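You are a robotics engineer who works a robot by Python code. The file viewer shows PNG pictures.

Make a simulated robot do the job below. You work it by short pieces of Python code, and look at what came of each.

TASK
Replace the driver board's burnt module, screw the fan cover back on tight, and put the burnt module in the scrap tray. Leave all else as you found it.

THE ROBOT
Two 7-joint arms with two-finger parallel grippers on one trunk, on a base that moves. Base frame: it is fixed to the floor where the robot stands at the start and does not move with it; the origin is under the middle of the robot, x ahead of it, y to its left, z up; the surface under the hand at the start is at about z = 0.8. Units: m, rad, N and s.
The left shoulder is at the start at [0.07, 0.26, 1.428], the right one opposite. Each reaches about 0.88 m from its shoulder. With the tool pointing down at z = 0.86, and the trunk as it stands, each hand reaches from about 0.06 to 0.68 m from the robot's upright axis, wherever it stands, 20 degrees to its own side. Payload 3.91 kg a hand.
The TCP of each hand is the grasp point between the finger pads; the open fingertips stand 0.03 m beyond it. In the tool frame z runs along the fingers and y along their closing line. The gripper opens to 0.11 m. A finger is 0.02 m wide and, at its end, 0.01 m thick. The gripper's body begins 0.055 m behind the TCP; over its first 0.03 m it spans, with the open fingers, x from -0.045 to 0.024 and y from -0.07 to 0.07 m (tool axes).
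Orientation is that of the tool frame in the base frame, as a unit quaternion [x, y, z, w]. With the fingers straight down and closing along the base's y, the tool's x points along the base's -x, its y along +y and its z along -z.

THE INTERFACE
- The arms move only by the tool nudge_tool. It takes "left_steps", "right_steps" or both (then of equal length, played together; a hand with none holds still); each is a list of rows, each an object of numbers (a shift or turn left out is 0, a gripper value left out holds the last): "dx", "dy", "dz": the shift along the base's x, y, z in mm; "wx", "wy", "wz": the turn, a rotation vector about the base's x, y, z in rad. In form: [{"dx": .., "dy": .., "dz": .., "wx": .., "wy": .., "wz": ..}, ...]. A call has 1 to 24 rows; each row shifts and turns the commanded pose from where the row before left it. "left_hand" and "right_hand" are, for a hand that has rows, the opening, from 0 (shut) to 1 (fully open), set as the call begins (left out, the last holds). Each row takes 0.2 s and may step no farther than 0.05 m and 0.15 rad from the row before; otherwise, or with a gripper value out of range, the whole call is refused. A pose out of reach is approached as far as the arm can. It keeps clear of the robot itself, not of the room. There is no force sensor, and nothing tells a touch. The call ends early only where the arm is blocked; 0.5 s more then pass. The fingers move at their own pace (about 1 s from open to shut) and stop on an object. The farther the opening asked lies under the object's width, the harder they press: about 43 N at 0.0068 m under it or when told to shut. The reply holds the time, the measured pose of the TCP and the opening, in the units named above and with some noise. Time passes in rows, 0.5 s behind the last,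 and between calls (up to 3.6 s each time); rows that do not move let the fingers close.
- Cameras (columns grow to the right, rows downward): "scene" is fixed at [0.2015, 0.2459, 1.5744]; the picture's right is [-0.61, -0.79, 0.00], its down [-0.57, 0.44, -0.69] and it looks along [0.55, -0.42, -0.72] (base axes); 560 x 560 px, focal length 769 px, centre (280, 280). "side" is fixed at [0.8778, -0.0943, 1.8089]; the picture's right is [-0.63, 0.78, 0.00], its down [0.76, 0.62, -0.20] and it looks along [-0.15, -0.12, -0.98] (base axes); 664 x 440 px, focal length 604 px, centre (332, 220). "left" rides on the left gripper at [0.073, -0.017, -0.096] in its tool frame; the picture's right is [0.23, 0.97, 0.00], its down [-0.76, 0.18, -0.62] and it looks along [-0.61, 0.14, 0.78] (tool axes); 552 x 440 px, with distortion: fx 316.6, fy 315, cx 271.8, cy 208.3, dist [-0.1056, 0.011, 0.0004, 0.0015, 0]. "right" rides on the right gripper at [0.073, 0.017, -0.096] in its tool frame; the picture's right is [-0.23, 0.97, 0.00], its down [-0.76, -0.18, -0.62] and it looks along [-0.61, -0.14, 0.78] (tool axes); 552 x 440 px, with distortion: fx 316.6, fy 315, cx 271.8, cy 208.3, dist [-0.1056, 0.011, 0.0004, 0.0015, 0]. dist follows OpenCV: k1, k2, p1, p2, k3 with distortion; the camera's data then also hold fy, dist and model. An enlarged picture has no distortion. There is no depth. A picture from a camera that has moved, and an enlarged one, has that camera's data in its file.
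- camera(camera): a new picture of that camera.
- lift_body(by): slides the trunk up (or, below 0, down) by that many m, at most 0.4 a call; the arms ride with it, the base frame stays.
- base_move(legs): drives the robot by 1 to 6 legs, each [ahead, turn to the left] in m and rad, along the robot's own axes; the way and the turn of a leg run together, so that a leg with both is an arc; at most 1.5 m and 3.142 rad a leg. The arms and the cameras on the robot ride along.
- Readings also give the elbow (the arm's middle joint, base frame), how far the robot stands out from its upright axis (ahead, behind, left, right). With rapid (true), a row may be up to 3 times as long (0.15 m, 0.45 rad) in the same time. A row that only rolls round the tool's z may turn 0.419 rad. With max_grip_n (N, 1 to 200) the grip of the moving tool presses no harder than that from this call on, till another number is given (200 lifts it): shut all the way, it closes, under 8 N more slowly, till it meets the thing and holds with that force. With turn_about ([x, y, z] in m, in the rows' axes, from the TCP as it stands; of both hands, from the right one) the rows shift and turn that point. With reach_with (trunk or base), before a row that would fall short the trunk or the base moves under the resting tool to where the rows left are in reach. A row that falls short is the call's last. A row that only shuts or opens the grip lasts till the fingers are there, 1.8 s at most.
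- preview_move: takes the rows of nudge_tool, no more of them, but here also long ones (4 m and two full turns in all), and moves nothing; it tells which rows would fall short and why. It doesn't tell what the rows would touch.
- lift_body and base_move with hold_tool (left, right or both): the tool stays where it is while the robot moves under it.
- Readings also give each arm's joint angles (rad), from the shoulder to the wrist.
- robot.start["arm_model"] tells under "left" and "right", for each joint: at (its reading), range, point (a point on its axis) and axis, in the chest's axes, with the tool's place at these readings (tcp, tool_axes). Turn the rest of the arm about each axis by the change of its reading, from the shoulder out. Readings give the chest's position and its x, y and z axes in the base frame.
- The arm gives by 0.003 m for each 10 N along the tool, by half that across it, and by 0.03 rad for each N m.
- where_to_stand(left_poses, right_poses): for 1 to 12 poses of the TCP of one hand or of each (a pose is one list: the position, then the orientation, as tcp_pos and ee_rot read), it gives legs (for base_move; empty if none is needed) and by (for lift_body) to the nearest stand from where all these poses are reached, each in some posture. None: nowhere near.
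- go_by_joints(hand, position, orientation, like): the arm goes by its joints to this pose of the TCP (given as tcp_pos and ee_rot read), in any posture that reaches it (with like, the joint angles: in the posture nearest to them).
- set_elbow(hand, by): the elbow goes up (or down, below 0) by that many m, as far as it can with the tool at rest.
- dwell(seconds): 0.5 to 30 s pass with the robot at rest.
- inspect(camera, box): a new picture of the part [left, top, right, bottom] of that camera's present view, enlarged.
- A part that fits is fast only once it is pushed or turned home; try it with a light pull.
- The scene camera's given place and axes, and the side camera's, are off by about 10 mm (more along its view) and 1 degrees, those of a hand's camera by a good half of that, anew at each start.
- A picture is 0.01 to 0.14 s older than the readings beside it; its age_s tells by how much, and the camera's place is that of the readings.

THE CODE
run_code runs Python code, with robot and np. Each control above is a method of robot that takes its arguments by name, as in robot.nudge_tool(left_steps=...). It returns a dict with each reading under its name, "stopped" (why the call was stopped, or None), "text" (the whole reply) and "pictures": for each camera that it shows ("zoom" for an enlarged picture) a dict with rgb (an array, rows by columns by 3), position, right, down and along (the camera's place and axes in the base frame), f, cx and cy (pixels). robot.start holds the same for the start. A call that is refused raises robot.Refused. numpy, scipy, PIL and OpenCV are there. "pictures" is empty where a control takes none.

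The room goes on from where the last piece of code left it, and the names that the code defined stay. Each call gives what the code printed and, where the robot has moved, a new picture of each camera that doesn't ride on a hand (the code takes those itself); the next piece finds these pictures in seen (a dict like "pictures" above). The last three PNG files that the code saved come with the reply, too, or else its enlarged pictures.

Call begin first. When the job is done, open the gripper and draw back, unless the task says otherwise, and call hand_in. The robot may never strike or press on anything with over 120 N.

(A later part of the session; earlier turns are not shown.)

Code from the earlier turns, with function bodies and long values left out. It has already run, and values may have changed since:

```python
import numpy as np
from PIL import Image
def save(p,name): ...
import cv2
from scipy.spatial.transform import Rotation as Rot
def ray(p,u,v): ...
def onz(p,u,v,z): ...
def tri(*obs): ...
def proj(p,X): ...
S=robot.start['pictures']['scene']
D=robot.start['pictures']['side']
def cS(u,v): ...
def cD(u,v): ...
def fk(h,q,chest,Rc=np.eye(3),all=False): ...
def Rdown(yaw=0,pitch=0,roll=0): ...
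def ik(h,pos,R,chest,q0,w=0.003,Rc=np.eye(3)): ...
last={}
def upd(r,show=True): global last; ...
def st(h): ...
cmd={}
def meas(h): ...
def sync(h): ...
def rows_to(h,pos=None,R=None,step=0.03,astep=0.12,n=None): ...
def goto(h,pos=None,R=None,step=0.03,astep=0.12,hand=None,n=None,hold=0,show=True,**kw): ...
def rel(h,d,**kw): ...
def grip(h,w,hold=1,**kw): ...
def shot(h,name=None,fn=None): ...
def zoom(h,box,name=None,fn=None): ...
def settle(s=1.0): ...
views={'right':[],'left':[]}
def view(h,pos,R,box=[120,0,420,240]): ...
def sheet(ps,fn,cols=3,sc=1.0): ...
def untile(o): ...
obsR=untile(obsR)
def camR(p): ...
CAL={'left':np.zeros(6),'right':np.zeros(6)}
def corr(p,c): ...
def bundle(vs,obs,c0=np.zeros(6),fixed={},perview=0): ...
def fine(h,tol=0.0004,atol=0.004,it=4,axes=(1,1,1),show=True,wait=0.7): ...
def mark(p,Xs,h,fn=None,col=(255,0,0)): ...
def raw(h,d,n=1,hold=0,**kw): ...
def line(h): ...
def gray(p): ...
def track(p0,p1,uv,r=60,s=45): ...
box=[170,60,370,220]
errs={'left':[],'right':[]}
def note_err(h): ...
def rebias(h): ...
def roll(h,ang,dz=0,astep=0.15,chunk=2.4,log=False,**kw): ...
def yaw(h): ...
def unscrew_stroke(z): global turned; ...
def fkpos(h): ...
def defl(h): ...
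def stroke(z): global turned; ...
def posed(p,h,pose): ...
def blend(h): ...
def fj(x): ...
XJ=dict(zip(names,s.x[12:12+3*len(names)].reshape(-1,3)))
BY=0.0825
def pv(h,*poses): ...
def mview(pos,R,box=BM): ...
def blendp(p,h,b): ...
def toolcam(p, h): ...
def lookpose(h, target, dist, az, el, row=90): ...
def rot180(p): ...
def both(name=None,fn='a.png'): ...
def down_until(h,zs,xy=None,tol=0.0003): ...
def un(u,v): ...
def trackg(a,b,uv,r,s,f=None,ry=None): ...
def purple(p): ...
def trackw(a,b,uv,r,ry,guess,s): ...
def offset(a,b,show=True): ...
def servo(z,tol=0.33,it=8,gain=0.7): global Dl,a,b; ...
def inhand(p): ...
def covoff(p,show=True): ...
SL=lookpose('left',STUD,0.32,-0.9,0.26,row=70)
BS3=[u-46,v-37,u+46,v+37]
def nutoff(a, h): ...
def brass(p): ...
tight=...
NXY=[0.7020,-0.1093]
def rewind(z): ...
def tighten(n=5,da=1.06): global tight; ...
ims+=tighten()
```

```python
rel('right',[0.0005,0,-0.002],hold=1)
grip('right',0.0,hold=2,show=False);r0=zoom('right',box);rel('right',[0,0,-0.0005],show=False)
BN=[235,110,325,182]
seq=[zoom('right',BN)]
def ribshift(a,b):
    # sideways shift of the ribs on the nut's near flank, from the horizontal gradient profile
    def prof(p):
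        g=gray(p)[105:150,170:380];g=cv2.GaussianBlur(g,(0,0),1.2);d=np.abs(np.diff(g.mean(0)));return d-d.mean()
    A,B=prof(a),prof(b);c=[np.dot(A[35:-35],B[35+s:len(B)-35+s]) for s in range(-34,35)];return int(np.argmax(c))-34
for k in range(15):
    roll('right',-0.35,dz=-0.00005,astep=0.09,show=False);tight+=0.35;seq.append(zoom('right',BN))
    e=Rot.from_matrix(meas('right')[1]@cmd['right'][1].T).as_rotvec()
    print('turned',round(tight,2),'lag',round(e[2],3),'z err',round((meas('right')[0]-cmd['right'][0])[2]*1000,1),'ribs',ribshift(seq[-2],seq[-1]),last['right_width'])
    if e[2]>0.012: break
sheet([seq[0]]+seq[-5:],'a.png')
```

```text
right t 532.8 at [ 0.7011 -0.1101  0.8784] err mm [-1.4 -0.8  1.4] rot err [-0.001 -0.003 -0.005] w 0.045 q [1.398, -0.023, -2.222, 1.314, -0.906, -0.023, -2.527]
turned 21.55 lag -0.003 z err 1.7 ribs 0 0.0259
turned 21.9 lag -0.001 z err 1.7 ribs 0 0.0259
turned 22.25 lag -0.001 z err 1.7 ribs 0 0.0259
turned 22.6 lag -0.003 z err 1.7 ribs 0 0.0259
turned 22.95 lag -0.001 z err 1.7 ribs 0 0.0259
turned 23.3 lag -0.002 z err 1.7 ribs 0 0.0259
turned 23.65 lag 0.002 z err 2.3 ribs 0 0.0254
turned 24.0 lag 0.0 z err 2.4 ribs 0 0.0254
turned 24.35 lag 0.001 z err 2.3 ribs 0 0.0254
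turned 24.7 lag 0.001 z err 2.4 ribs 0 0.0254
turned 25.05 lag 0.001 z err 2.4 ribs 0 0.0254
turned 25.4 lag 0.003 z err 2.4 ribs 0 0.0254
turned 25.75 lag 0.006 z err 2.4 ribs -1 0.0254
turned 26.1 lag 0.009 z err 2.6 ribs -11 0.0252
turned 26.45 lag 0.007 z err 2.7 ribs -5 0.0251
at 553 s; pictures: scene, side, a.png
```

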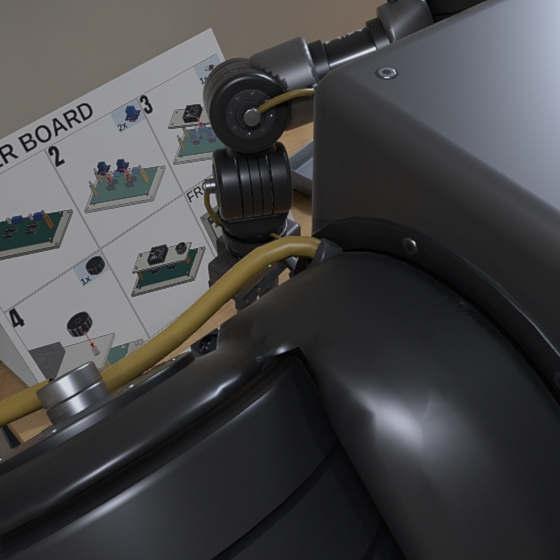

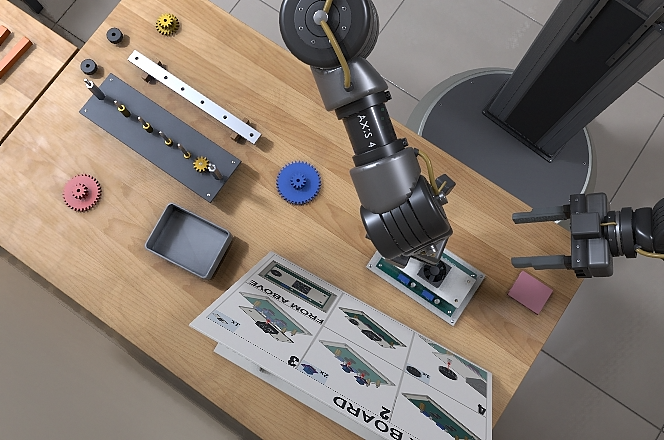

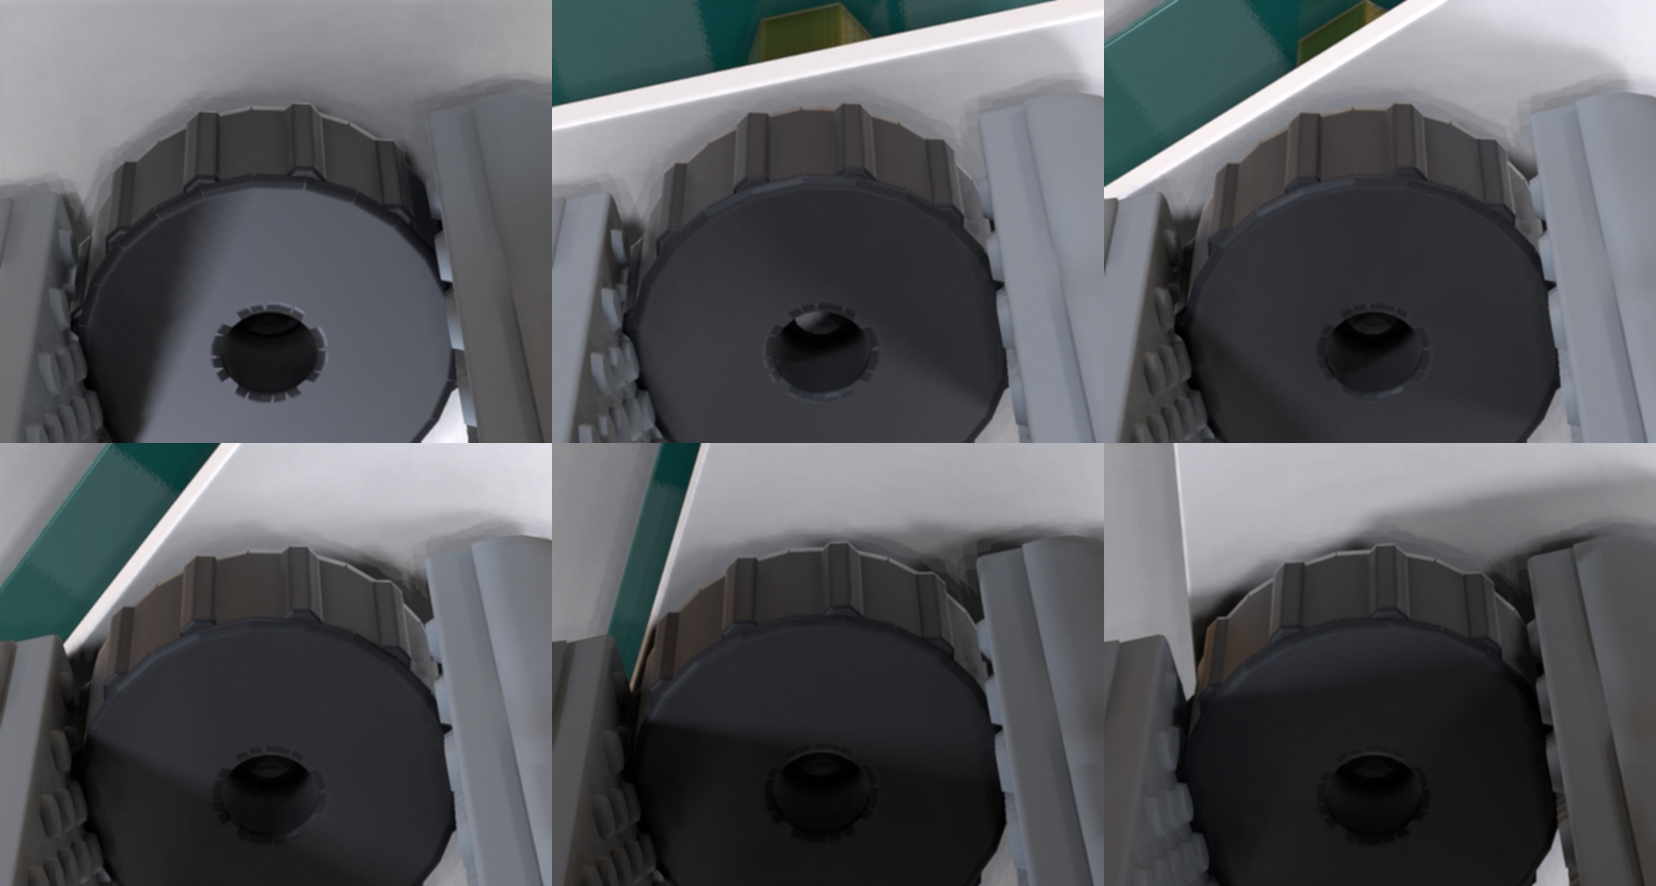

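```python
grip('right',0.045,show=False)
rel('right',[0,0,0.0008],show=False)
roll('right',2.16,astep=0.25,hold=1)
side_a=zoom('left',BS3)
grip('right',0.0,hold=2,show=False)
seq=[zoom('right',BN)];lag0=Rot.from_matrix(meas('right')[1]@cmd['right'][1].T).as_rotvec()[2];print('lag0',lag0)
slip=0
for k in range(8):
    roll('right',-0.13,astep=0.065,show=False);seq.append(zoom('right',BN))
    e=Rot.from_matrix(meas('right')[1]@cmd['right'][1].T).as_rotvec();s_=ribshift(seq[-2],seq[-1])
    print(k,'lag',round(e[2],3),'z err',round((meas('right')[0]-cmd['right'][0])[2]*1000,1),'ribs',s_,last['right_width'])
    slip=slip+1 if s_<-18 else 0
    if slip>=2 or e[2]>0.045: break
sheet([seq[0]]+seq[-5:],'a.png');Image.fromarray(rot180(side_a)).save('b.png')
```

```text
right t 557.2 at [ 0.7005 -0.1089  0.8789] err mm [-2.   0.4  2.3] rot err [ 0.003 -0.004  0.006] w 0.0453 q [1.367, 0.005, -2.136, 1.3, -0.972, -0.054, 0.499]
lag0 0.005845463833731769
0 lag 0.01 z err 2.3 ribs -8 0.025
1 lag 0.015 z err 2.3 ribs -6 0.0249
2 lag 0.012 z err 2.3 ribs -2 0.0249
3 lag 0.013 z err 2.3 ribs -1 0.0249
4 lag 0.013 z err 2.3 ribs -1 0.0249
5 lag 0.016 z err 2.2 ribs 0 0.0249
6 lag 0.014 z err 2.2 ribs -1 0.0249
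7 lag 0.017 z err 2.3 ribs -1 0.0249
at 565 s; pictures: scene, side, a.png, b.png
```

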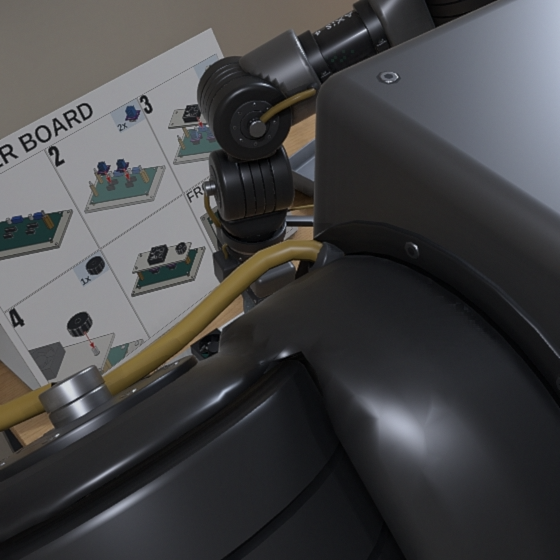

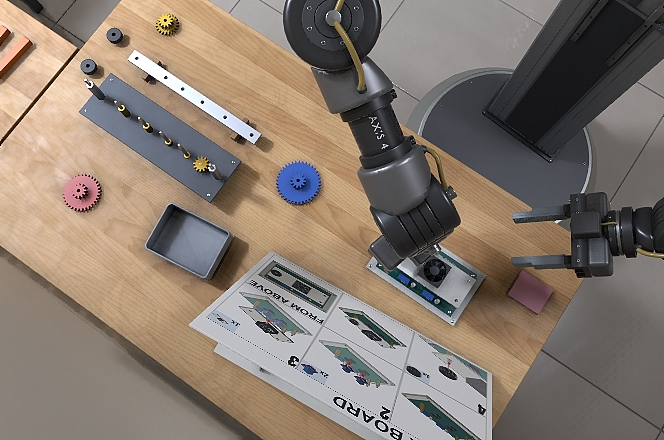

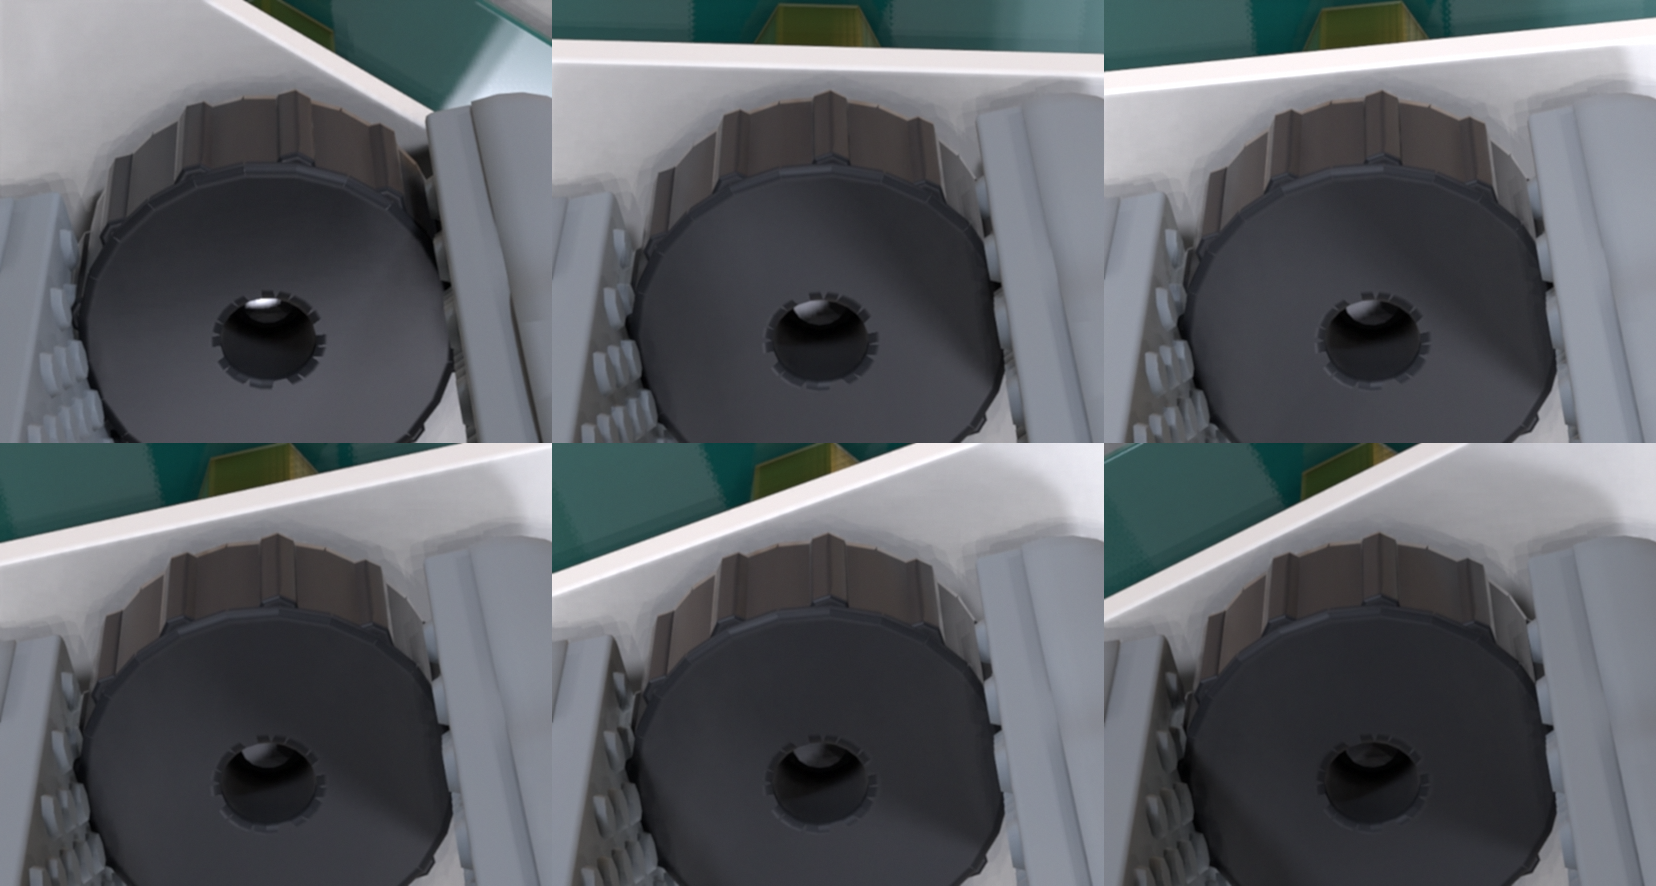

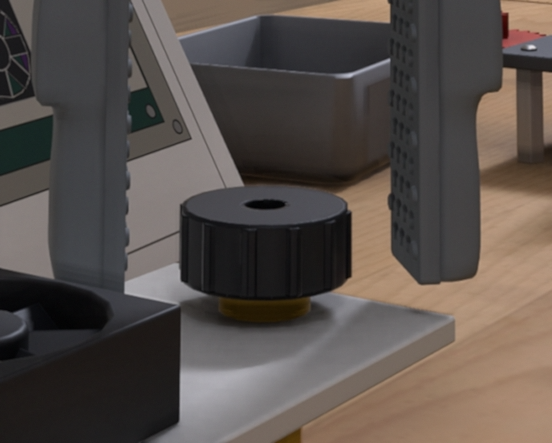

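```python
def nutz():
    b=zoom('left',BS3);return b
seq=[zoom('right',BN)];slip=0
for k in range(8):
    roll('right',-0.13,astep=0.065,show=False);seq.append(zoom('right',BN))
    e=Rot.from_matrix(meas('right')[1]@cmd['right'][1].T).as_rotvec();s_=ribshift(seq[-2],seq[-1])
    print(k,'lag',round(e[2],3),'z err',round((meas('right')[0]-cmd['right'][0])[2]*1000,1),'ribs',s_,last['right_width'])
    slip=slip+1 if s_<-18 else 0
    if slip>=2 or e[2]>0.04: break
sheet([seq[0]]+seq[-5:],'a.png');print(yaw('right'))
```

```text
0 lag 0.017 z err 2.3 ribs -2 0.0249
1 lag 0.016 z err 2.2 ribs -1 0.0249
2 lag 0.022 z err 2.3 ribs -2 0.0249
3 lag 0.021 z err 2.2 ribs -1 0.025
4 lag 0.025 z err 2.2 ribs -1 0.025
5 lag 0.021 z err 2.3 ribs -2 0.025
6 lag 0.025 z err 2.3 ribs -5 0.0252
7 lag 0.026 z err 2.3 ribs -2 0.0252
0.3300000000000003
at 571 s; pictures: scene, side, a.png
```

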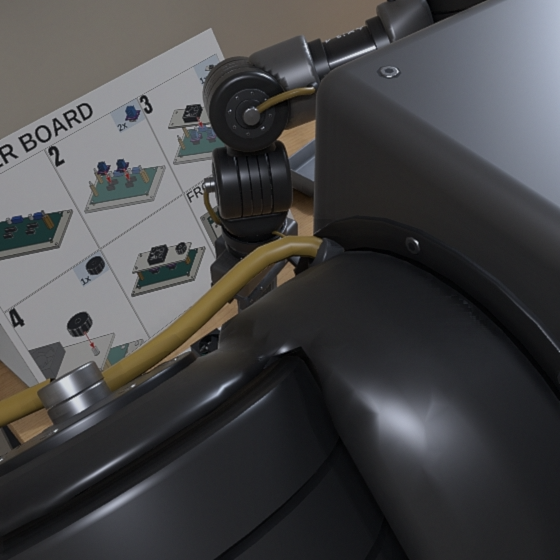

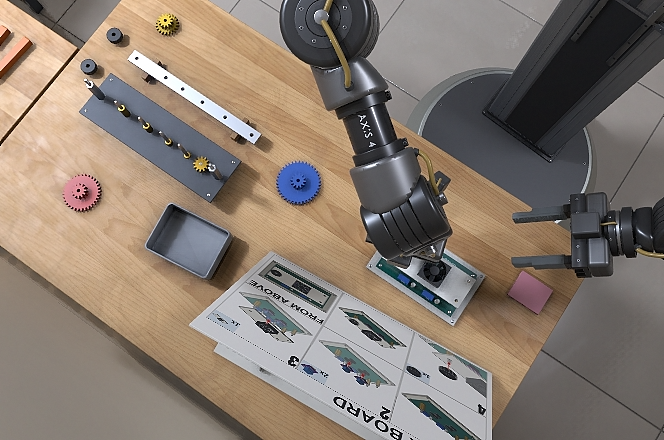

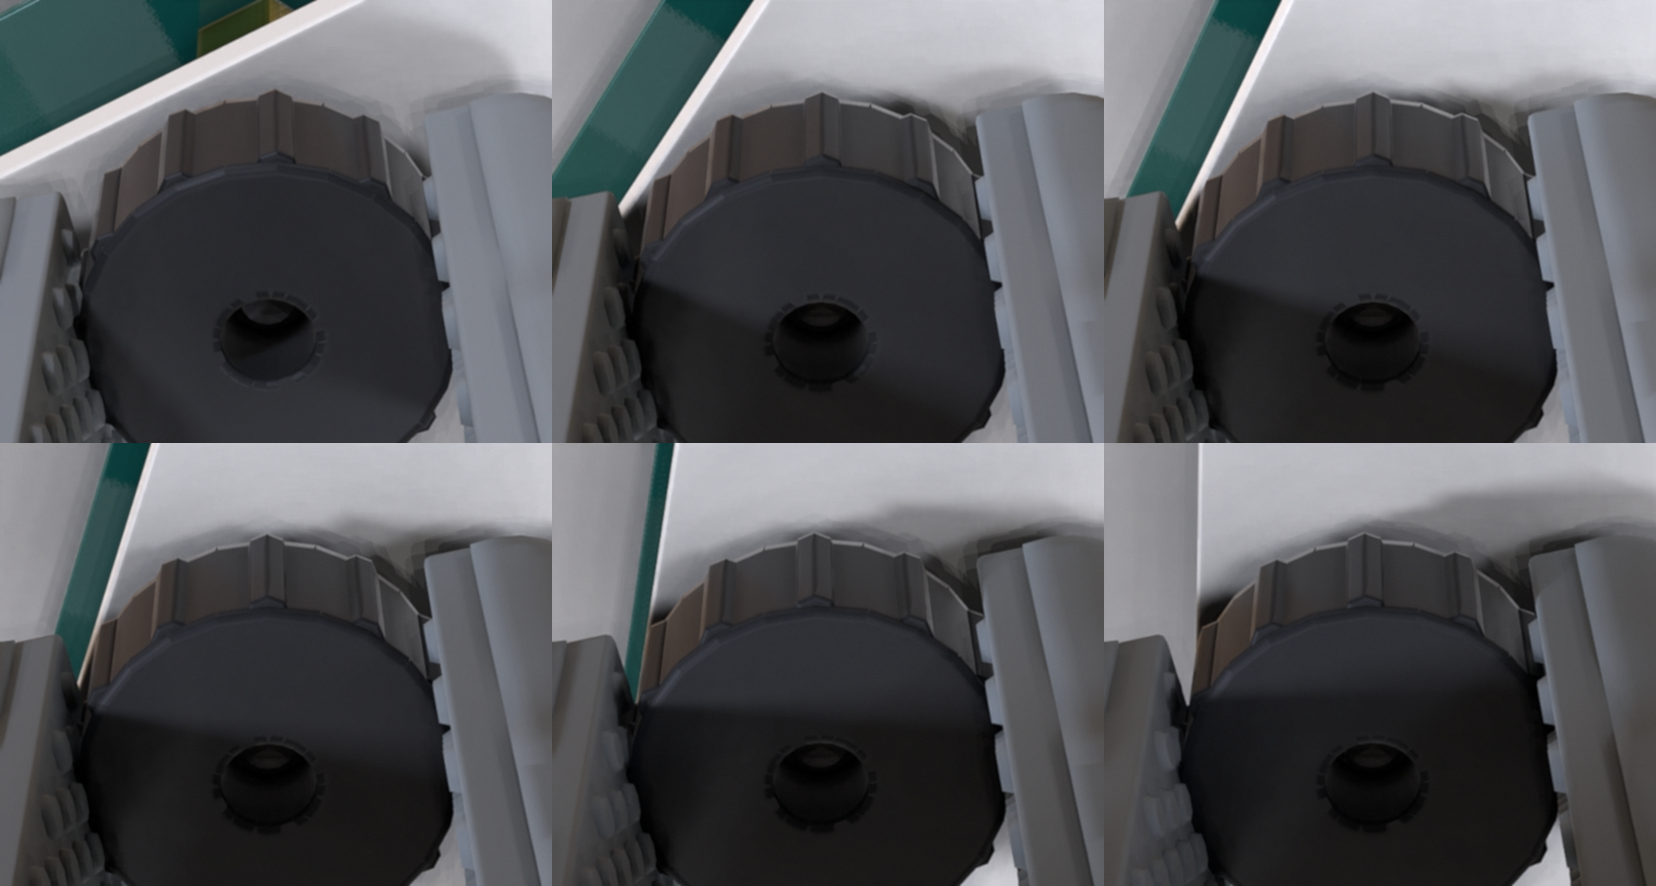

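```python
grip('right',0.045,hold=1)
goto('right',NXY+[0.93],step=0.02,show=False)
side_b=zoom('left',BS3)
print('vs. half a turn earlier',trackg(side_a,side_b,un(265,215),40,12,ry=22),trackg(side_a,side_b,un(445,325),20,12))
goto('left',SL[0]+[-0.02,0.13,0.05],SL[1],show=False)
goto('right',[0.63,-0.08,0.94],Rdown(0.4,-0.45,0),hand=1.0);settle(1.5)
p=zoom('right',[120,0,420,240]);a=views['right'][10]
for k in('pNR','cNR','cNL','cFL','nut','hub'):
    uv=obsR[k][10];print(k,track(a,p,uv,r=25 if k!='nut' else 14,s=20))
sheet([a['rgb'],p['rgb'],rot180(side_b)],'a.png')
```

```text
right t 572.5 at [ 0.7003 -0.1087  0.8801] err mm [-2.2  0.6  3.5] rot err [-0.002  0.001  0.006] w 0.0452 q [1.147, 0.08, -1.667, 1.208, -1.292, -0.349, 2.339]
vs. half a turn earlier (array([ 0.3299, -0.6276]), 0.98) (array([-12., -12.]), 0.37)
right t 576.4 at [ 0.628  -0.0829  0.9445] err mm [-2.  -2.9  4.5] rot err [-0.006 -0.007  0.003] w 0.1101 q [1.262, 0.122, -1.887, 1.934, -1.253, -0.859, 2.929]
pNR (array([-0.0219, -7.4678], dtype=float32), 0.9925163388252258)
cNR (array([-0.1509, -7.3135], dtype=float32), 0.9929869771003723)
cNL (array([-4.0065, -3.6012], dtype=float32), 0.9555946588516235)
cFL (array([-3.6445, -4.7158], dtype=float32), 0.9885095953941345)
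nut (array([-1.4516, -8.6523], dtype=float32), 0.9833093881607056)
hub (array([-2.2022, -6.0249], dtype=float32), 0.993660032749176)
at 578 s; pictures: scene, side, a.png
```

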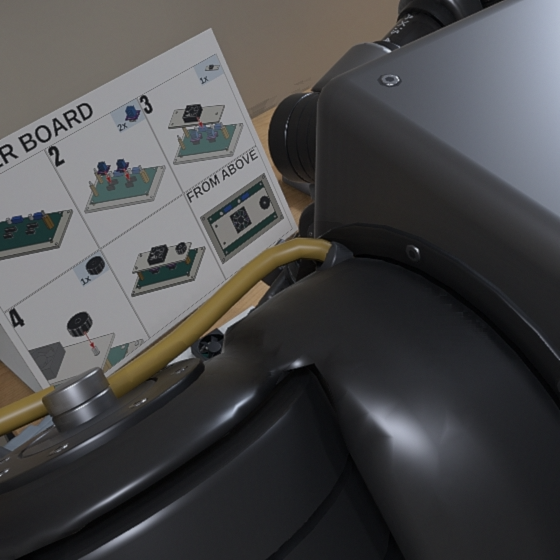

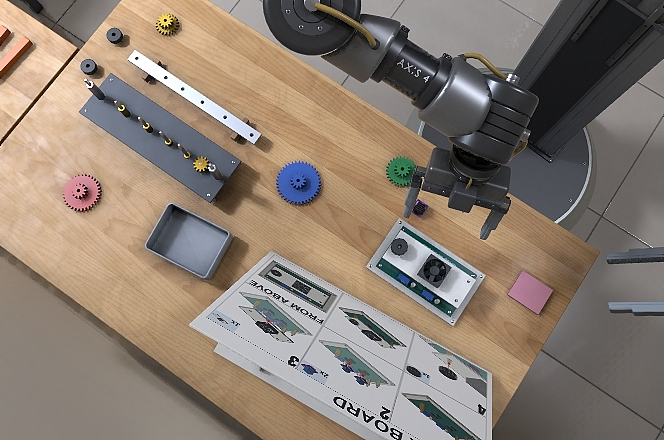

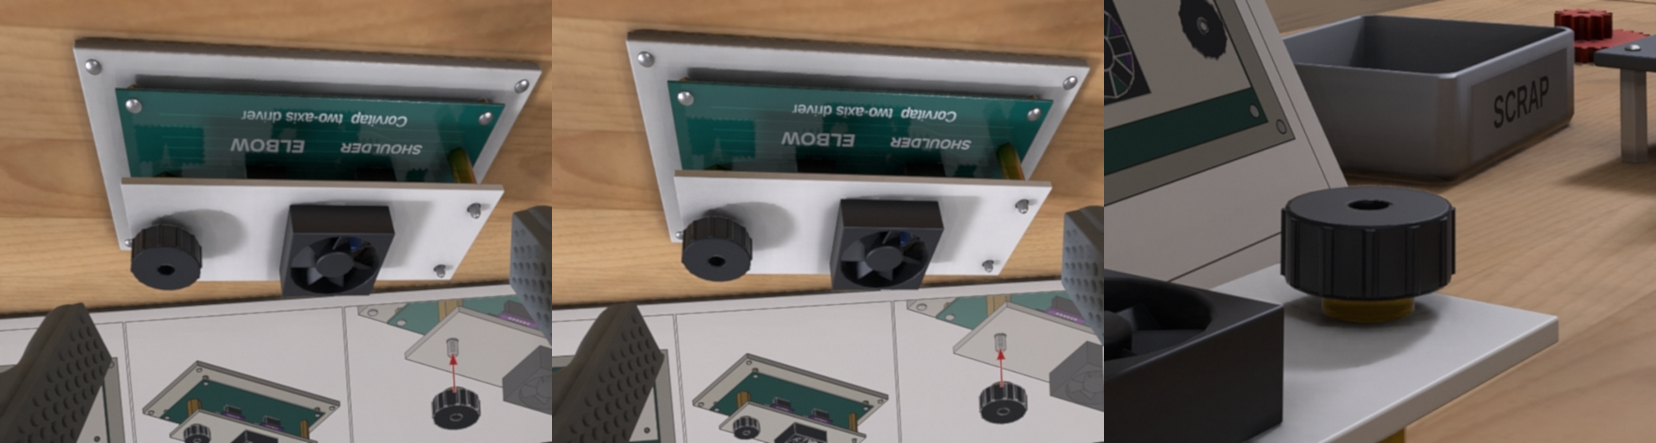

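```python
errs['right'].clear()
goto('right',[0.64,-0.12,0.93],Rdown(0.9),hold=1);note_err('right')
goto('right',[0.617,-0.127,0.90],Rdown(BY+np.pi/2),hand=0.03/0.11,hold=1);note_err('right')
goto('right',[0.617,-0.127,0.885],hold=1);note_err('right')
rebias('right');goto('right',[0.617,-0.127,0.875],Rdown(BY+np.pi/2),hold=2)
p=zoom('right',[190,50,370,194]);save(p,'a.png')
```

```text
right t 579.8 at [ 0.6363 -0.1219  0.9305] err mm [-3.7 -1.9  0.5] rot err [ 0.004 -0.005  0.004] w 0.1101 q [1.346, 0.141, -1.888, 1.688, -1.244, -0.265, 2.211]
right t 581.5 at [ 0.6145 -0.1286  0.9026] err mm [-2.5 -1.6  2.6] rot err [-0.001 -0.004  0.004] w 0.0299 q [1.335, 0.124, -2.023, 1.705, -1.124, -0.295, 1.491]
right t 582.1 at [ 0.615  -0.1288  0.8876] err mm [-2.  -1.8  2.6] rot err [-0.004 -0.002  0.001] w 0.0299 q [1.306, 0.119, -2.035, 1.663, -1.101, -0.307, 1.459]
bias [-2.7 -1.8  1.9 -0.3 -3.5  2.9] n 3
right t 583.1 at [ 0.6171 -0.1266  0.8759] err mm [0.1 0.4 0.9] rot err [-0.003 -0.003 -0.002] w 0.0299 q [1.285, 0.11, -2.042, 1.621, -1.084, -0.309, 1.428]
at 583 s; pictures: scene, side, a.png
```

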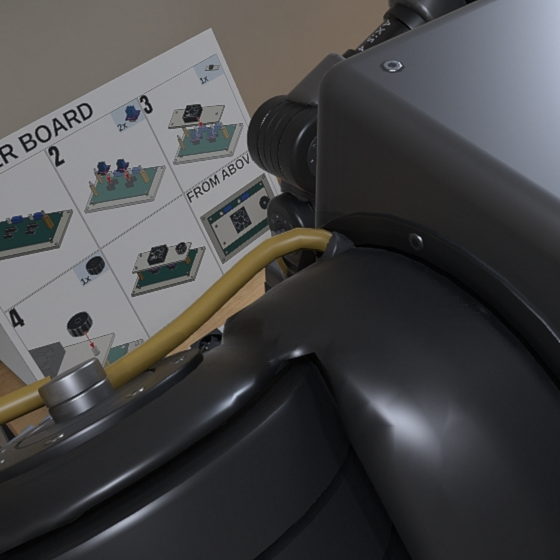

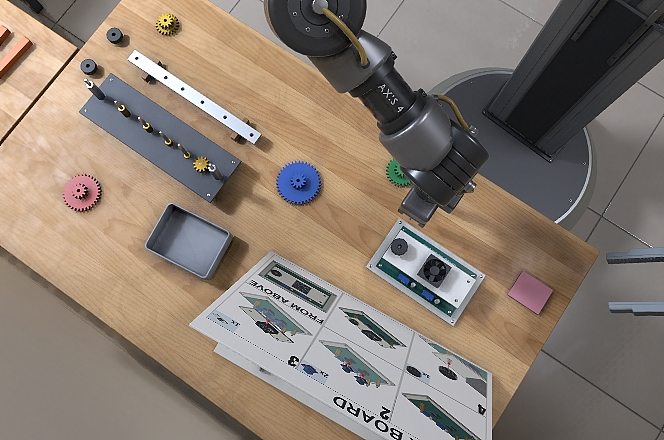

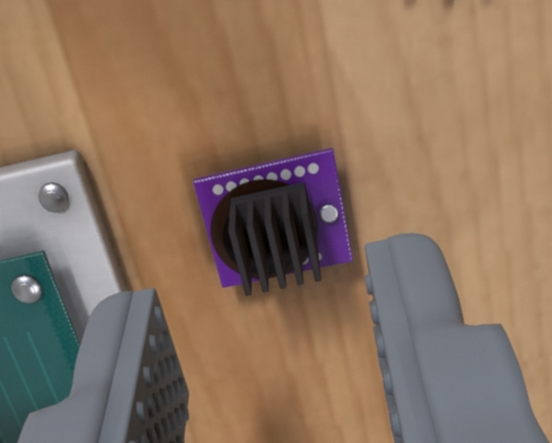

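```python
T=toolcam(p,'right');C=np.array([onz(T,u,v,0.875-0.8103) for u,v in[(195,181),(332,149),(352,262),(222,288)]]);print(C,C.mean(0))
c=C.mean(0);d=cmd['right'][1]@np.array([c[0],c[1],0]);print(d)
goto('right',cmd['right'][0]+d,hold=1)
goto('right',[*cmd['right'][0][:2],0.8455],step=0.008,hold=2);a=zoom('right',[190,70,370,214])
grip('right',0.0,hold=2,max_grip_n=30)
rel('right',[0,0,0.015],n=3,hold=1);b=zoom('right',[190,70,370,214])
sheet([a,b],'a.png',cols=2)
# tray, from the side camera corrected on the board's corner screws
dd=zoom('side',[130,190,250,290]);save(dd,'b.png')
print([onz(D,*uv,0.8067) for uv in[(400.3,222.3),(371,266),(481.3,276.2),(452.3,321.3)]],XJ['sNR'],XJ['sFR'],XJ['sNL'],XJ['sFL'])
print([onz(D,*uv,0.832) for uv in[(170,202),(233,232),(207,281),(144,246)]])
```

```text
[[ 0.0111 -0.0113  0.0647]
 [ 0.0113  0.0135  0.0647]
 [-0.0105  0.0136  0.0647]
 [-0.0103 -0.0117  0.0647]] [0.0004 0.001  0.0647]
[-0.001  -0.0005  0.    ]
right t 583.8 at [ 0.6154 -0.1265  0.8765] err mm [-0.6  1.   1.5] rot err [-0.003 -0.    -0.002] w 0.0299 q [1.285, 0.112, -2.042, 1.625, -1.084, -0.312, 1.429]
right t 585.2 at [ 0.6158 -0.1251  0.8476] err mm [-0.2  2.4  2.1] rot err [-0.004 -0.002 -0.002] w 0.0299 q [1.229, 0.098, -2.061, 1.539, -1.038, -0.326, 1.363]
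right t 586.8 at [ 0.6168 -0.1254  0.8465] err mm [0.8 2.1 1. ] rot err [-0.004 -0.002 -0.002] w 0.0128 q [1.229, 0.099, -2.063, 1.539, -1.038, -0.326, 1.363]
right t 587.8 at [ 0.6177 -0.1242  0.8625] err mm [1.7 3.3 2. ] rot err [-0.004 -0.002 -0.002] w 0.0128 q [1.271, 0.099, -2.063, 1.588, -1.056, -0.309, 1.408]
[array([ 0.6532, -0.1281,  0.8067]), array([ 0.7425, -0.1205,  0.8067]), array([0.6404, 0.0321, 0.8067]), array([0.7299, 0.0391, 0.8067])] [ 0.6565 -0.1358  0.8069] [ 0.7481 -0.1281  0.8068] [0.6431 0.0281 0.8066] [0.7345 0.0355 0.8065]
[array([ 0.8725, -0.4447,  0.832 ]), array([ 0.8449, -0.3305,  0.832 ]), array([ 0.9321, -0.3104,  0.832 ]), array([ 0.9541, -0.4281,  0.832 ])]
at 588 s; pictures: scene, side, a.png, b.png
```

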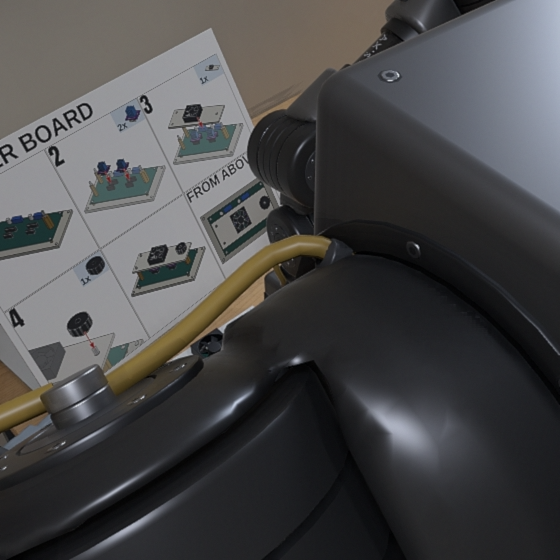

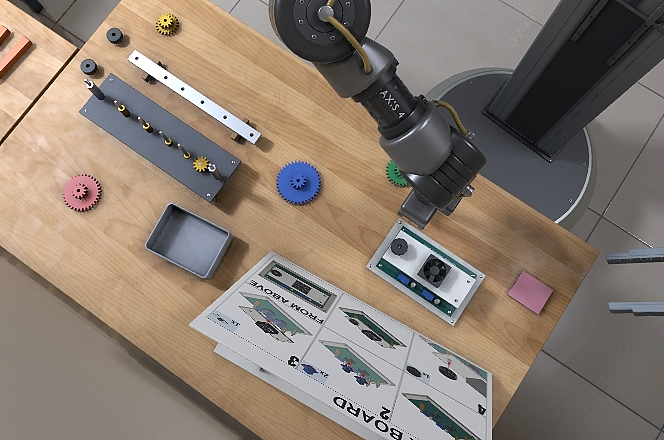

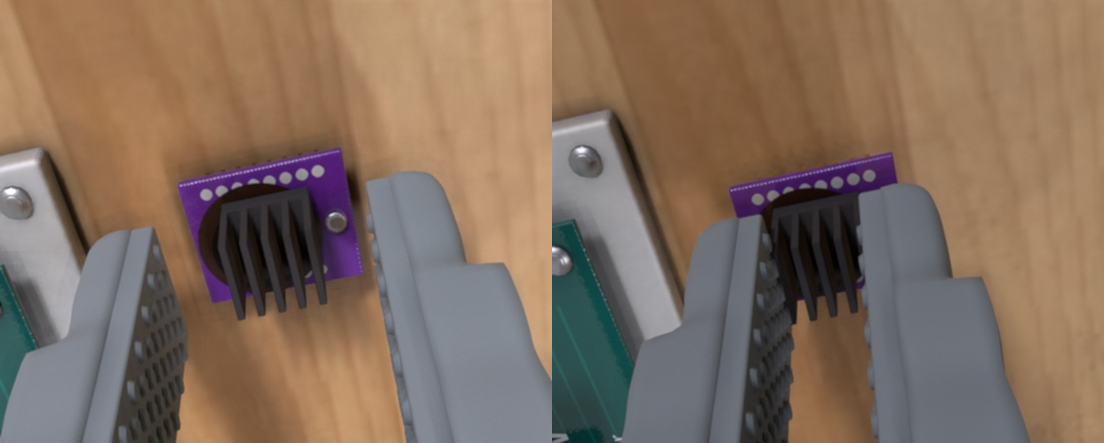

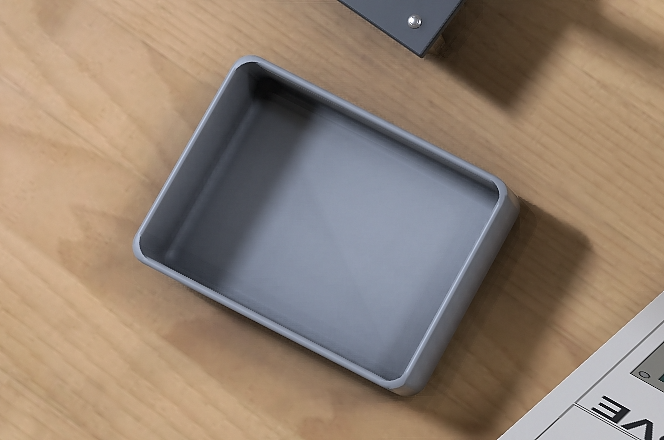

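```python
goto('right',[0.64,-0.16,0.94],show=False)
goto('right',[0.70,-0.33,0.97],Rdown(1.78))
t=pv('left',([0.56,0.30,1.05],Rdown(-0.6,-0.3)));print(t)
if 'every row' in t: goto('left',[0.56,0.30,1.05],Rdown(-0.6,-0.3))
TR=np.array([0.90,-0.39])
for cz in(1.372,1.30,1.25,1.22,1.19):
    for z in(0.92,0.848):
        q,e,mg=ik('right',np.array([*TR,z]),Rdown(1.78),np.array([0.2,-0.06,cz]),np.array(last['right_joint angles']),w=0.001);print(cz,z,q.round(2),round(e,4),round(mg,2))
```

```text
right t 591.0 at [ 0.7007 -0.3273  0.9717] err mm [0.7 2.7 1.7] rot err [ 0.001  0.002 -0.004] w 0.0128 q [1.55, 0.595, -2.056, 1.735, -1.082, -0.093, 0.922]
every row is in reach
left t 593.2 at [0.5612 0.2994 1.0515] err mm [ 1.2 -0.6  1.5] rot err [-0.001  0.004  0.002] w 0.06 q [1.459, 1.279, -1.751, 2.419, -1.124, -0.368, 2.005]
1.372 0.92 [ 1.33  0.11 -2.56  0.31 -0.79  0.78  0.47] 0.015 0.01
1.372 0.848 [ 1.2   0.11 -2.56  0.26 -0.65  0.71  0.54] 0.036 0.01
1.3 0.92 [ 1.46  0.12 -2.56  0.37 -0.92  0.83  0.4 ] 0.0014 0.01
1.3 0.848 [ 1.33  0.11 -2.56  0.31 -0.79  0.78  0.47] 0.015 0.01
1.25 0.92 [ 1.62  0.18 -2.56  0.62 -0.91  0.78  0.48] 0.0 0.01
1.25 0.848 [ 1.42  0.11 -2.56  0.35 -0.88  0.82  0.42] 0.0048 0.01
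1.22 0.92 [ 1.69  0.19 -2.56  0.68 -0.94  0.79  0.48] 0.0 0.01
1.22 0.848 [ 1.48  0.12 -2.56  0.4  -0.93  0.83  0.4 ] 0.0004 0.01
1.19 0.92 [ 1.75  0.2  -2.56  0.71 -0.98  0.81  0.47] 0.0 0.01
1.19 0.848 [ 1.59  0.17 -2.56  0.58 -0.9   0.79  0.47] 0.0001 0.01
at 593 s; pictures: scene, side
```

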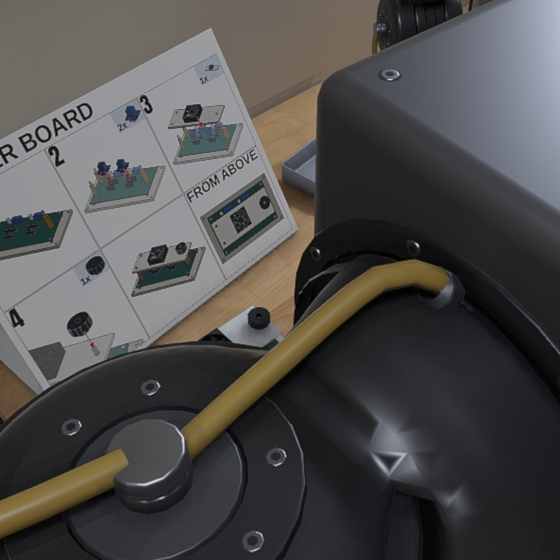

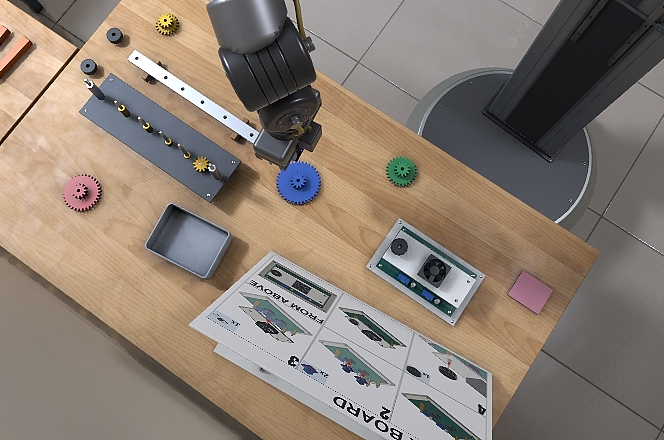

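```python
upd(robot.base_move(legs=[[0,0.4]],hold_tool='right'));settle(1);print(last['text'])
sync('right');sync('left')
path=[([0.80,-0.37,0.975],Rdown(1.78)),([*TR,0.96],Rdown(1.78)),([*TR,0.848],Rdown(1.78))]
print(pv('right',*path))
```

```text
t 597.3 stopped None []
clock: 598.3
left_tcp_pos: [0.3937, 0.4105, 1.0517]
left_ee_rot: [0.1, 0.984, -0.019, 0.146]
left_width: 0.06
left_joint angles: [1.471, 1.285, -1.73, 2.431, -1.148, -0.347, 2.025]
left_elbow: [0.1489, 0.5855, 1.3465]
right_tcp_pos: [0.6997, -0.3299, 0.9718]
right_ee_rot: [0.775, -0.632, 0.0, 0.003]
right_width: 0.0128
right_joint angles: [1.642, 1.197, -2.211, 2.1, -1.054, -0.253, 1.025]
right_elbow: [0.6481, -0.5242, 1.3572]
trunk travel left (down, up): [-0.874, 0.066]
robot x, y, heading: [0.2026, -0.0577, 0.403]
stands out: [0.431, 0.284, 0.682, 0.682]
chest position: [0.2, -0.0606, 1.3635]
chest axes: [[0.9204, 0.3909, -0.0001], [-0.3909, 0.9204, 0.0001], [0.0001, 0.0, 1.0]]
every row is in reach
at 598 s; pictures: scene, side
```

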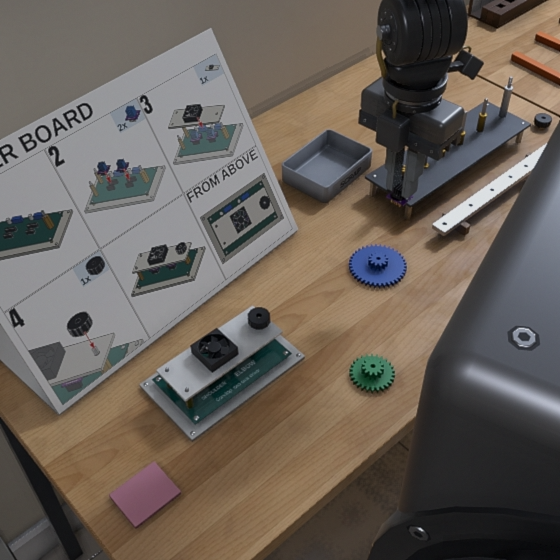

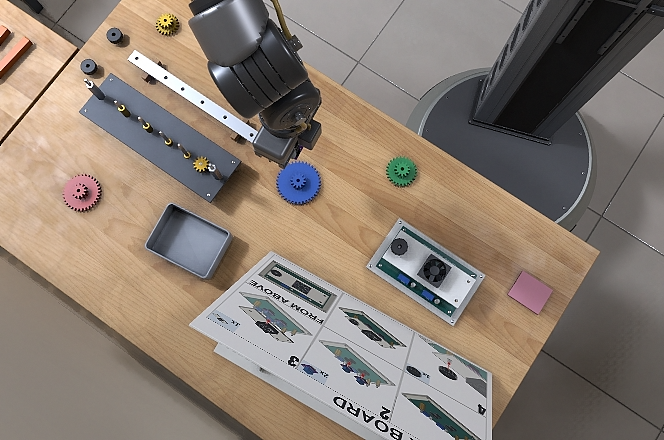

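```python
post=tri((S,399,148),(D,211,165))[0];print('post top',post,' (fixed cameras read about 0.02 high)')
zc_=max(0.975,post[2]+0.07)
goto('right',[0.80,-0.36,zc_],Rdown(1.78),step=0.025)
goto('right',[*TR,zc_-0.01],step=0.025)
goto('right',[*TR,0.92],step=0.02,hold=2)
p=zoom('right',[110,0,440,264]);save(p,'a.png')
```

```text
post top [ 0.7883 -0.4031  0.9395]  (fixed cameras read about 0.02 high)
right t 599.7 at [ 0.7966 -0.3594  1.0103] err mm [-3.4  0.6  0.8] rot err [-0.001 -0.007  0.003] w 0.0128 q [1.695, 1.183, -2.107, 1.768, -1.145, -0.04, 0.754]
right t 601.2 at [ 0.9024 -0.3904  0.999 ] err mm [ 2.4 -0.4 -0.5] rot err [ 0.    -0.003  0.006] w 0.0128 q [1.642, 0.991, -2.164, 1.206, -1.077, 0.216, 0.447]
right t 602.7 at [ 0.901  -0.391   0.9203] err mm [ 1.  -1.   0.3] rot err [ 0.002 -0.004  0.006] w 0.0128 q [1.417, 0.906, -2.152, 1.042, -0.897, 0.243, 0.44]
at 603 s; pictures: scene, side, a.png
```

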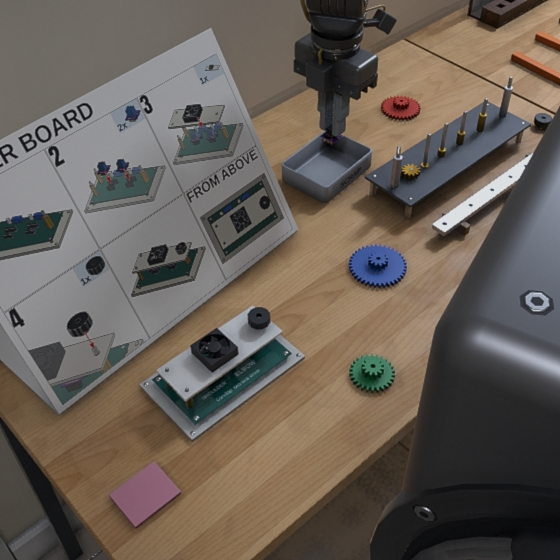

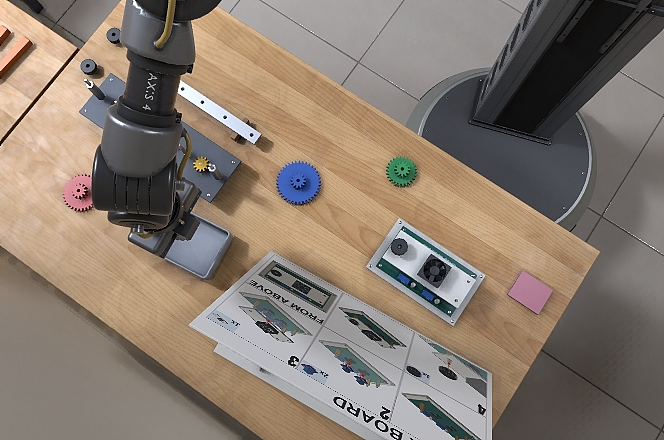

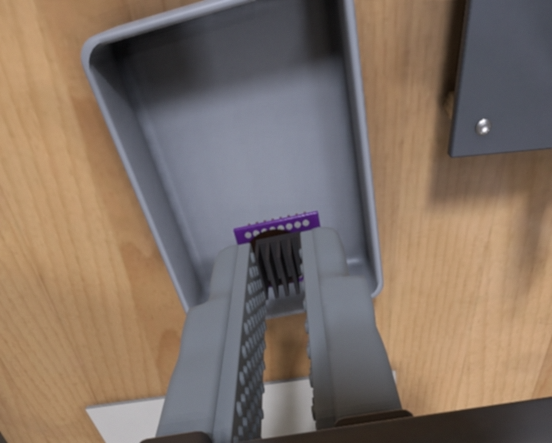

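```python
q=corr(posed(p,'right',cmd['right']),CAL['right'])
c1,c2,c3=[onz(q,u,v,0.832) for u,v in[(80,42),(384,295),(190,326)]];print(c1,c2,c3,(c1+c2)/2)
TR=((c1+c2)/2)[:2];assert np.linalg.norm(TR-[0.903,-0.39])<0.02
goto('right',[*TR,0.90],step=0.015)
goto('right',[*TR,0.856],step=0.012,hold=2)
BT=[170,40,390,216];ims=[zoom('right',BT)]
for z in(0.852,0.850,0.848,0.8465):
    goto('right',[*TR,z],hold=1);ims.append(zoom('right',BT))
sheet(ims,'a.png');zoom('scene',[270,60,410,200],fn='b.png');0
```

```text
[ 0.9654 -0.4406  0.832 ] [ 0.8541 -0.3427  0.832 ] [ 0.9433 -0.3266  0.832 ] [ 0.9097 -0.3917  0.832 ]
right t 603.5 at [ 0.9125 -0.3913  0.8994] err mm [ 2.8  0.4 -0.6] rot err [ 0.    -0.003  0.006] w 0.0128 q [1.354, 0.843, -2.157, 0.908, -0.86, 0.305, 0.412]
right t 605.0 at [ 0.9108 -0.3902  0.8565] err mm [1.1 1.5 0.5] rot err [ 0.002 -0.004  0.006] w 0.0128 q [1.23, 0.766, -2.15, 0.749, -0.784, 0.363, 0.401]
right t 605.7 at [ 0.9103 -0.391   0.8526] err mm [0.6 0.7 0.6] rot err [ 0.    -0.003  0.003] w 0.0128 q [1.218, 0.756, -2.152, 0.728, -0.775, 0.374, 0.398]
right t 606.2 at [ 0.9104 -0.3909  0.8521] err mm [0.7 0.8 2.1] rot err [-0.001 -0.004  0.006] w 0.0128 q [1.215, 0.75, -2.154, 0.717, -0.775, 0.377, 0.398]
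right t 606.7 at [ 0.9104 -0.3909  0.8521] err mm [0.7 0.8 4.1] rot err [ 0.001 -0.008  0.006] w 0.0128 q [1.213, 0.752, -2.152, 0.714, -0.771, 0.379, 0.396]
right t 607.2 at [ 0.9089 -0.3911  0.8511] err mm [-0.8  0.6  4.6] rot err [ 0.001 -0.008  0.003] w 0.0128 q [1.211, 0.75, -2.154, 0.712, -0.771, 0.38, 0.396]
at 607 s; pictures: scene, side, a.png, b.png
```

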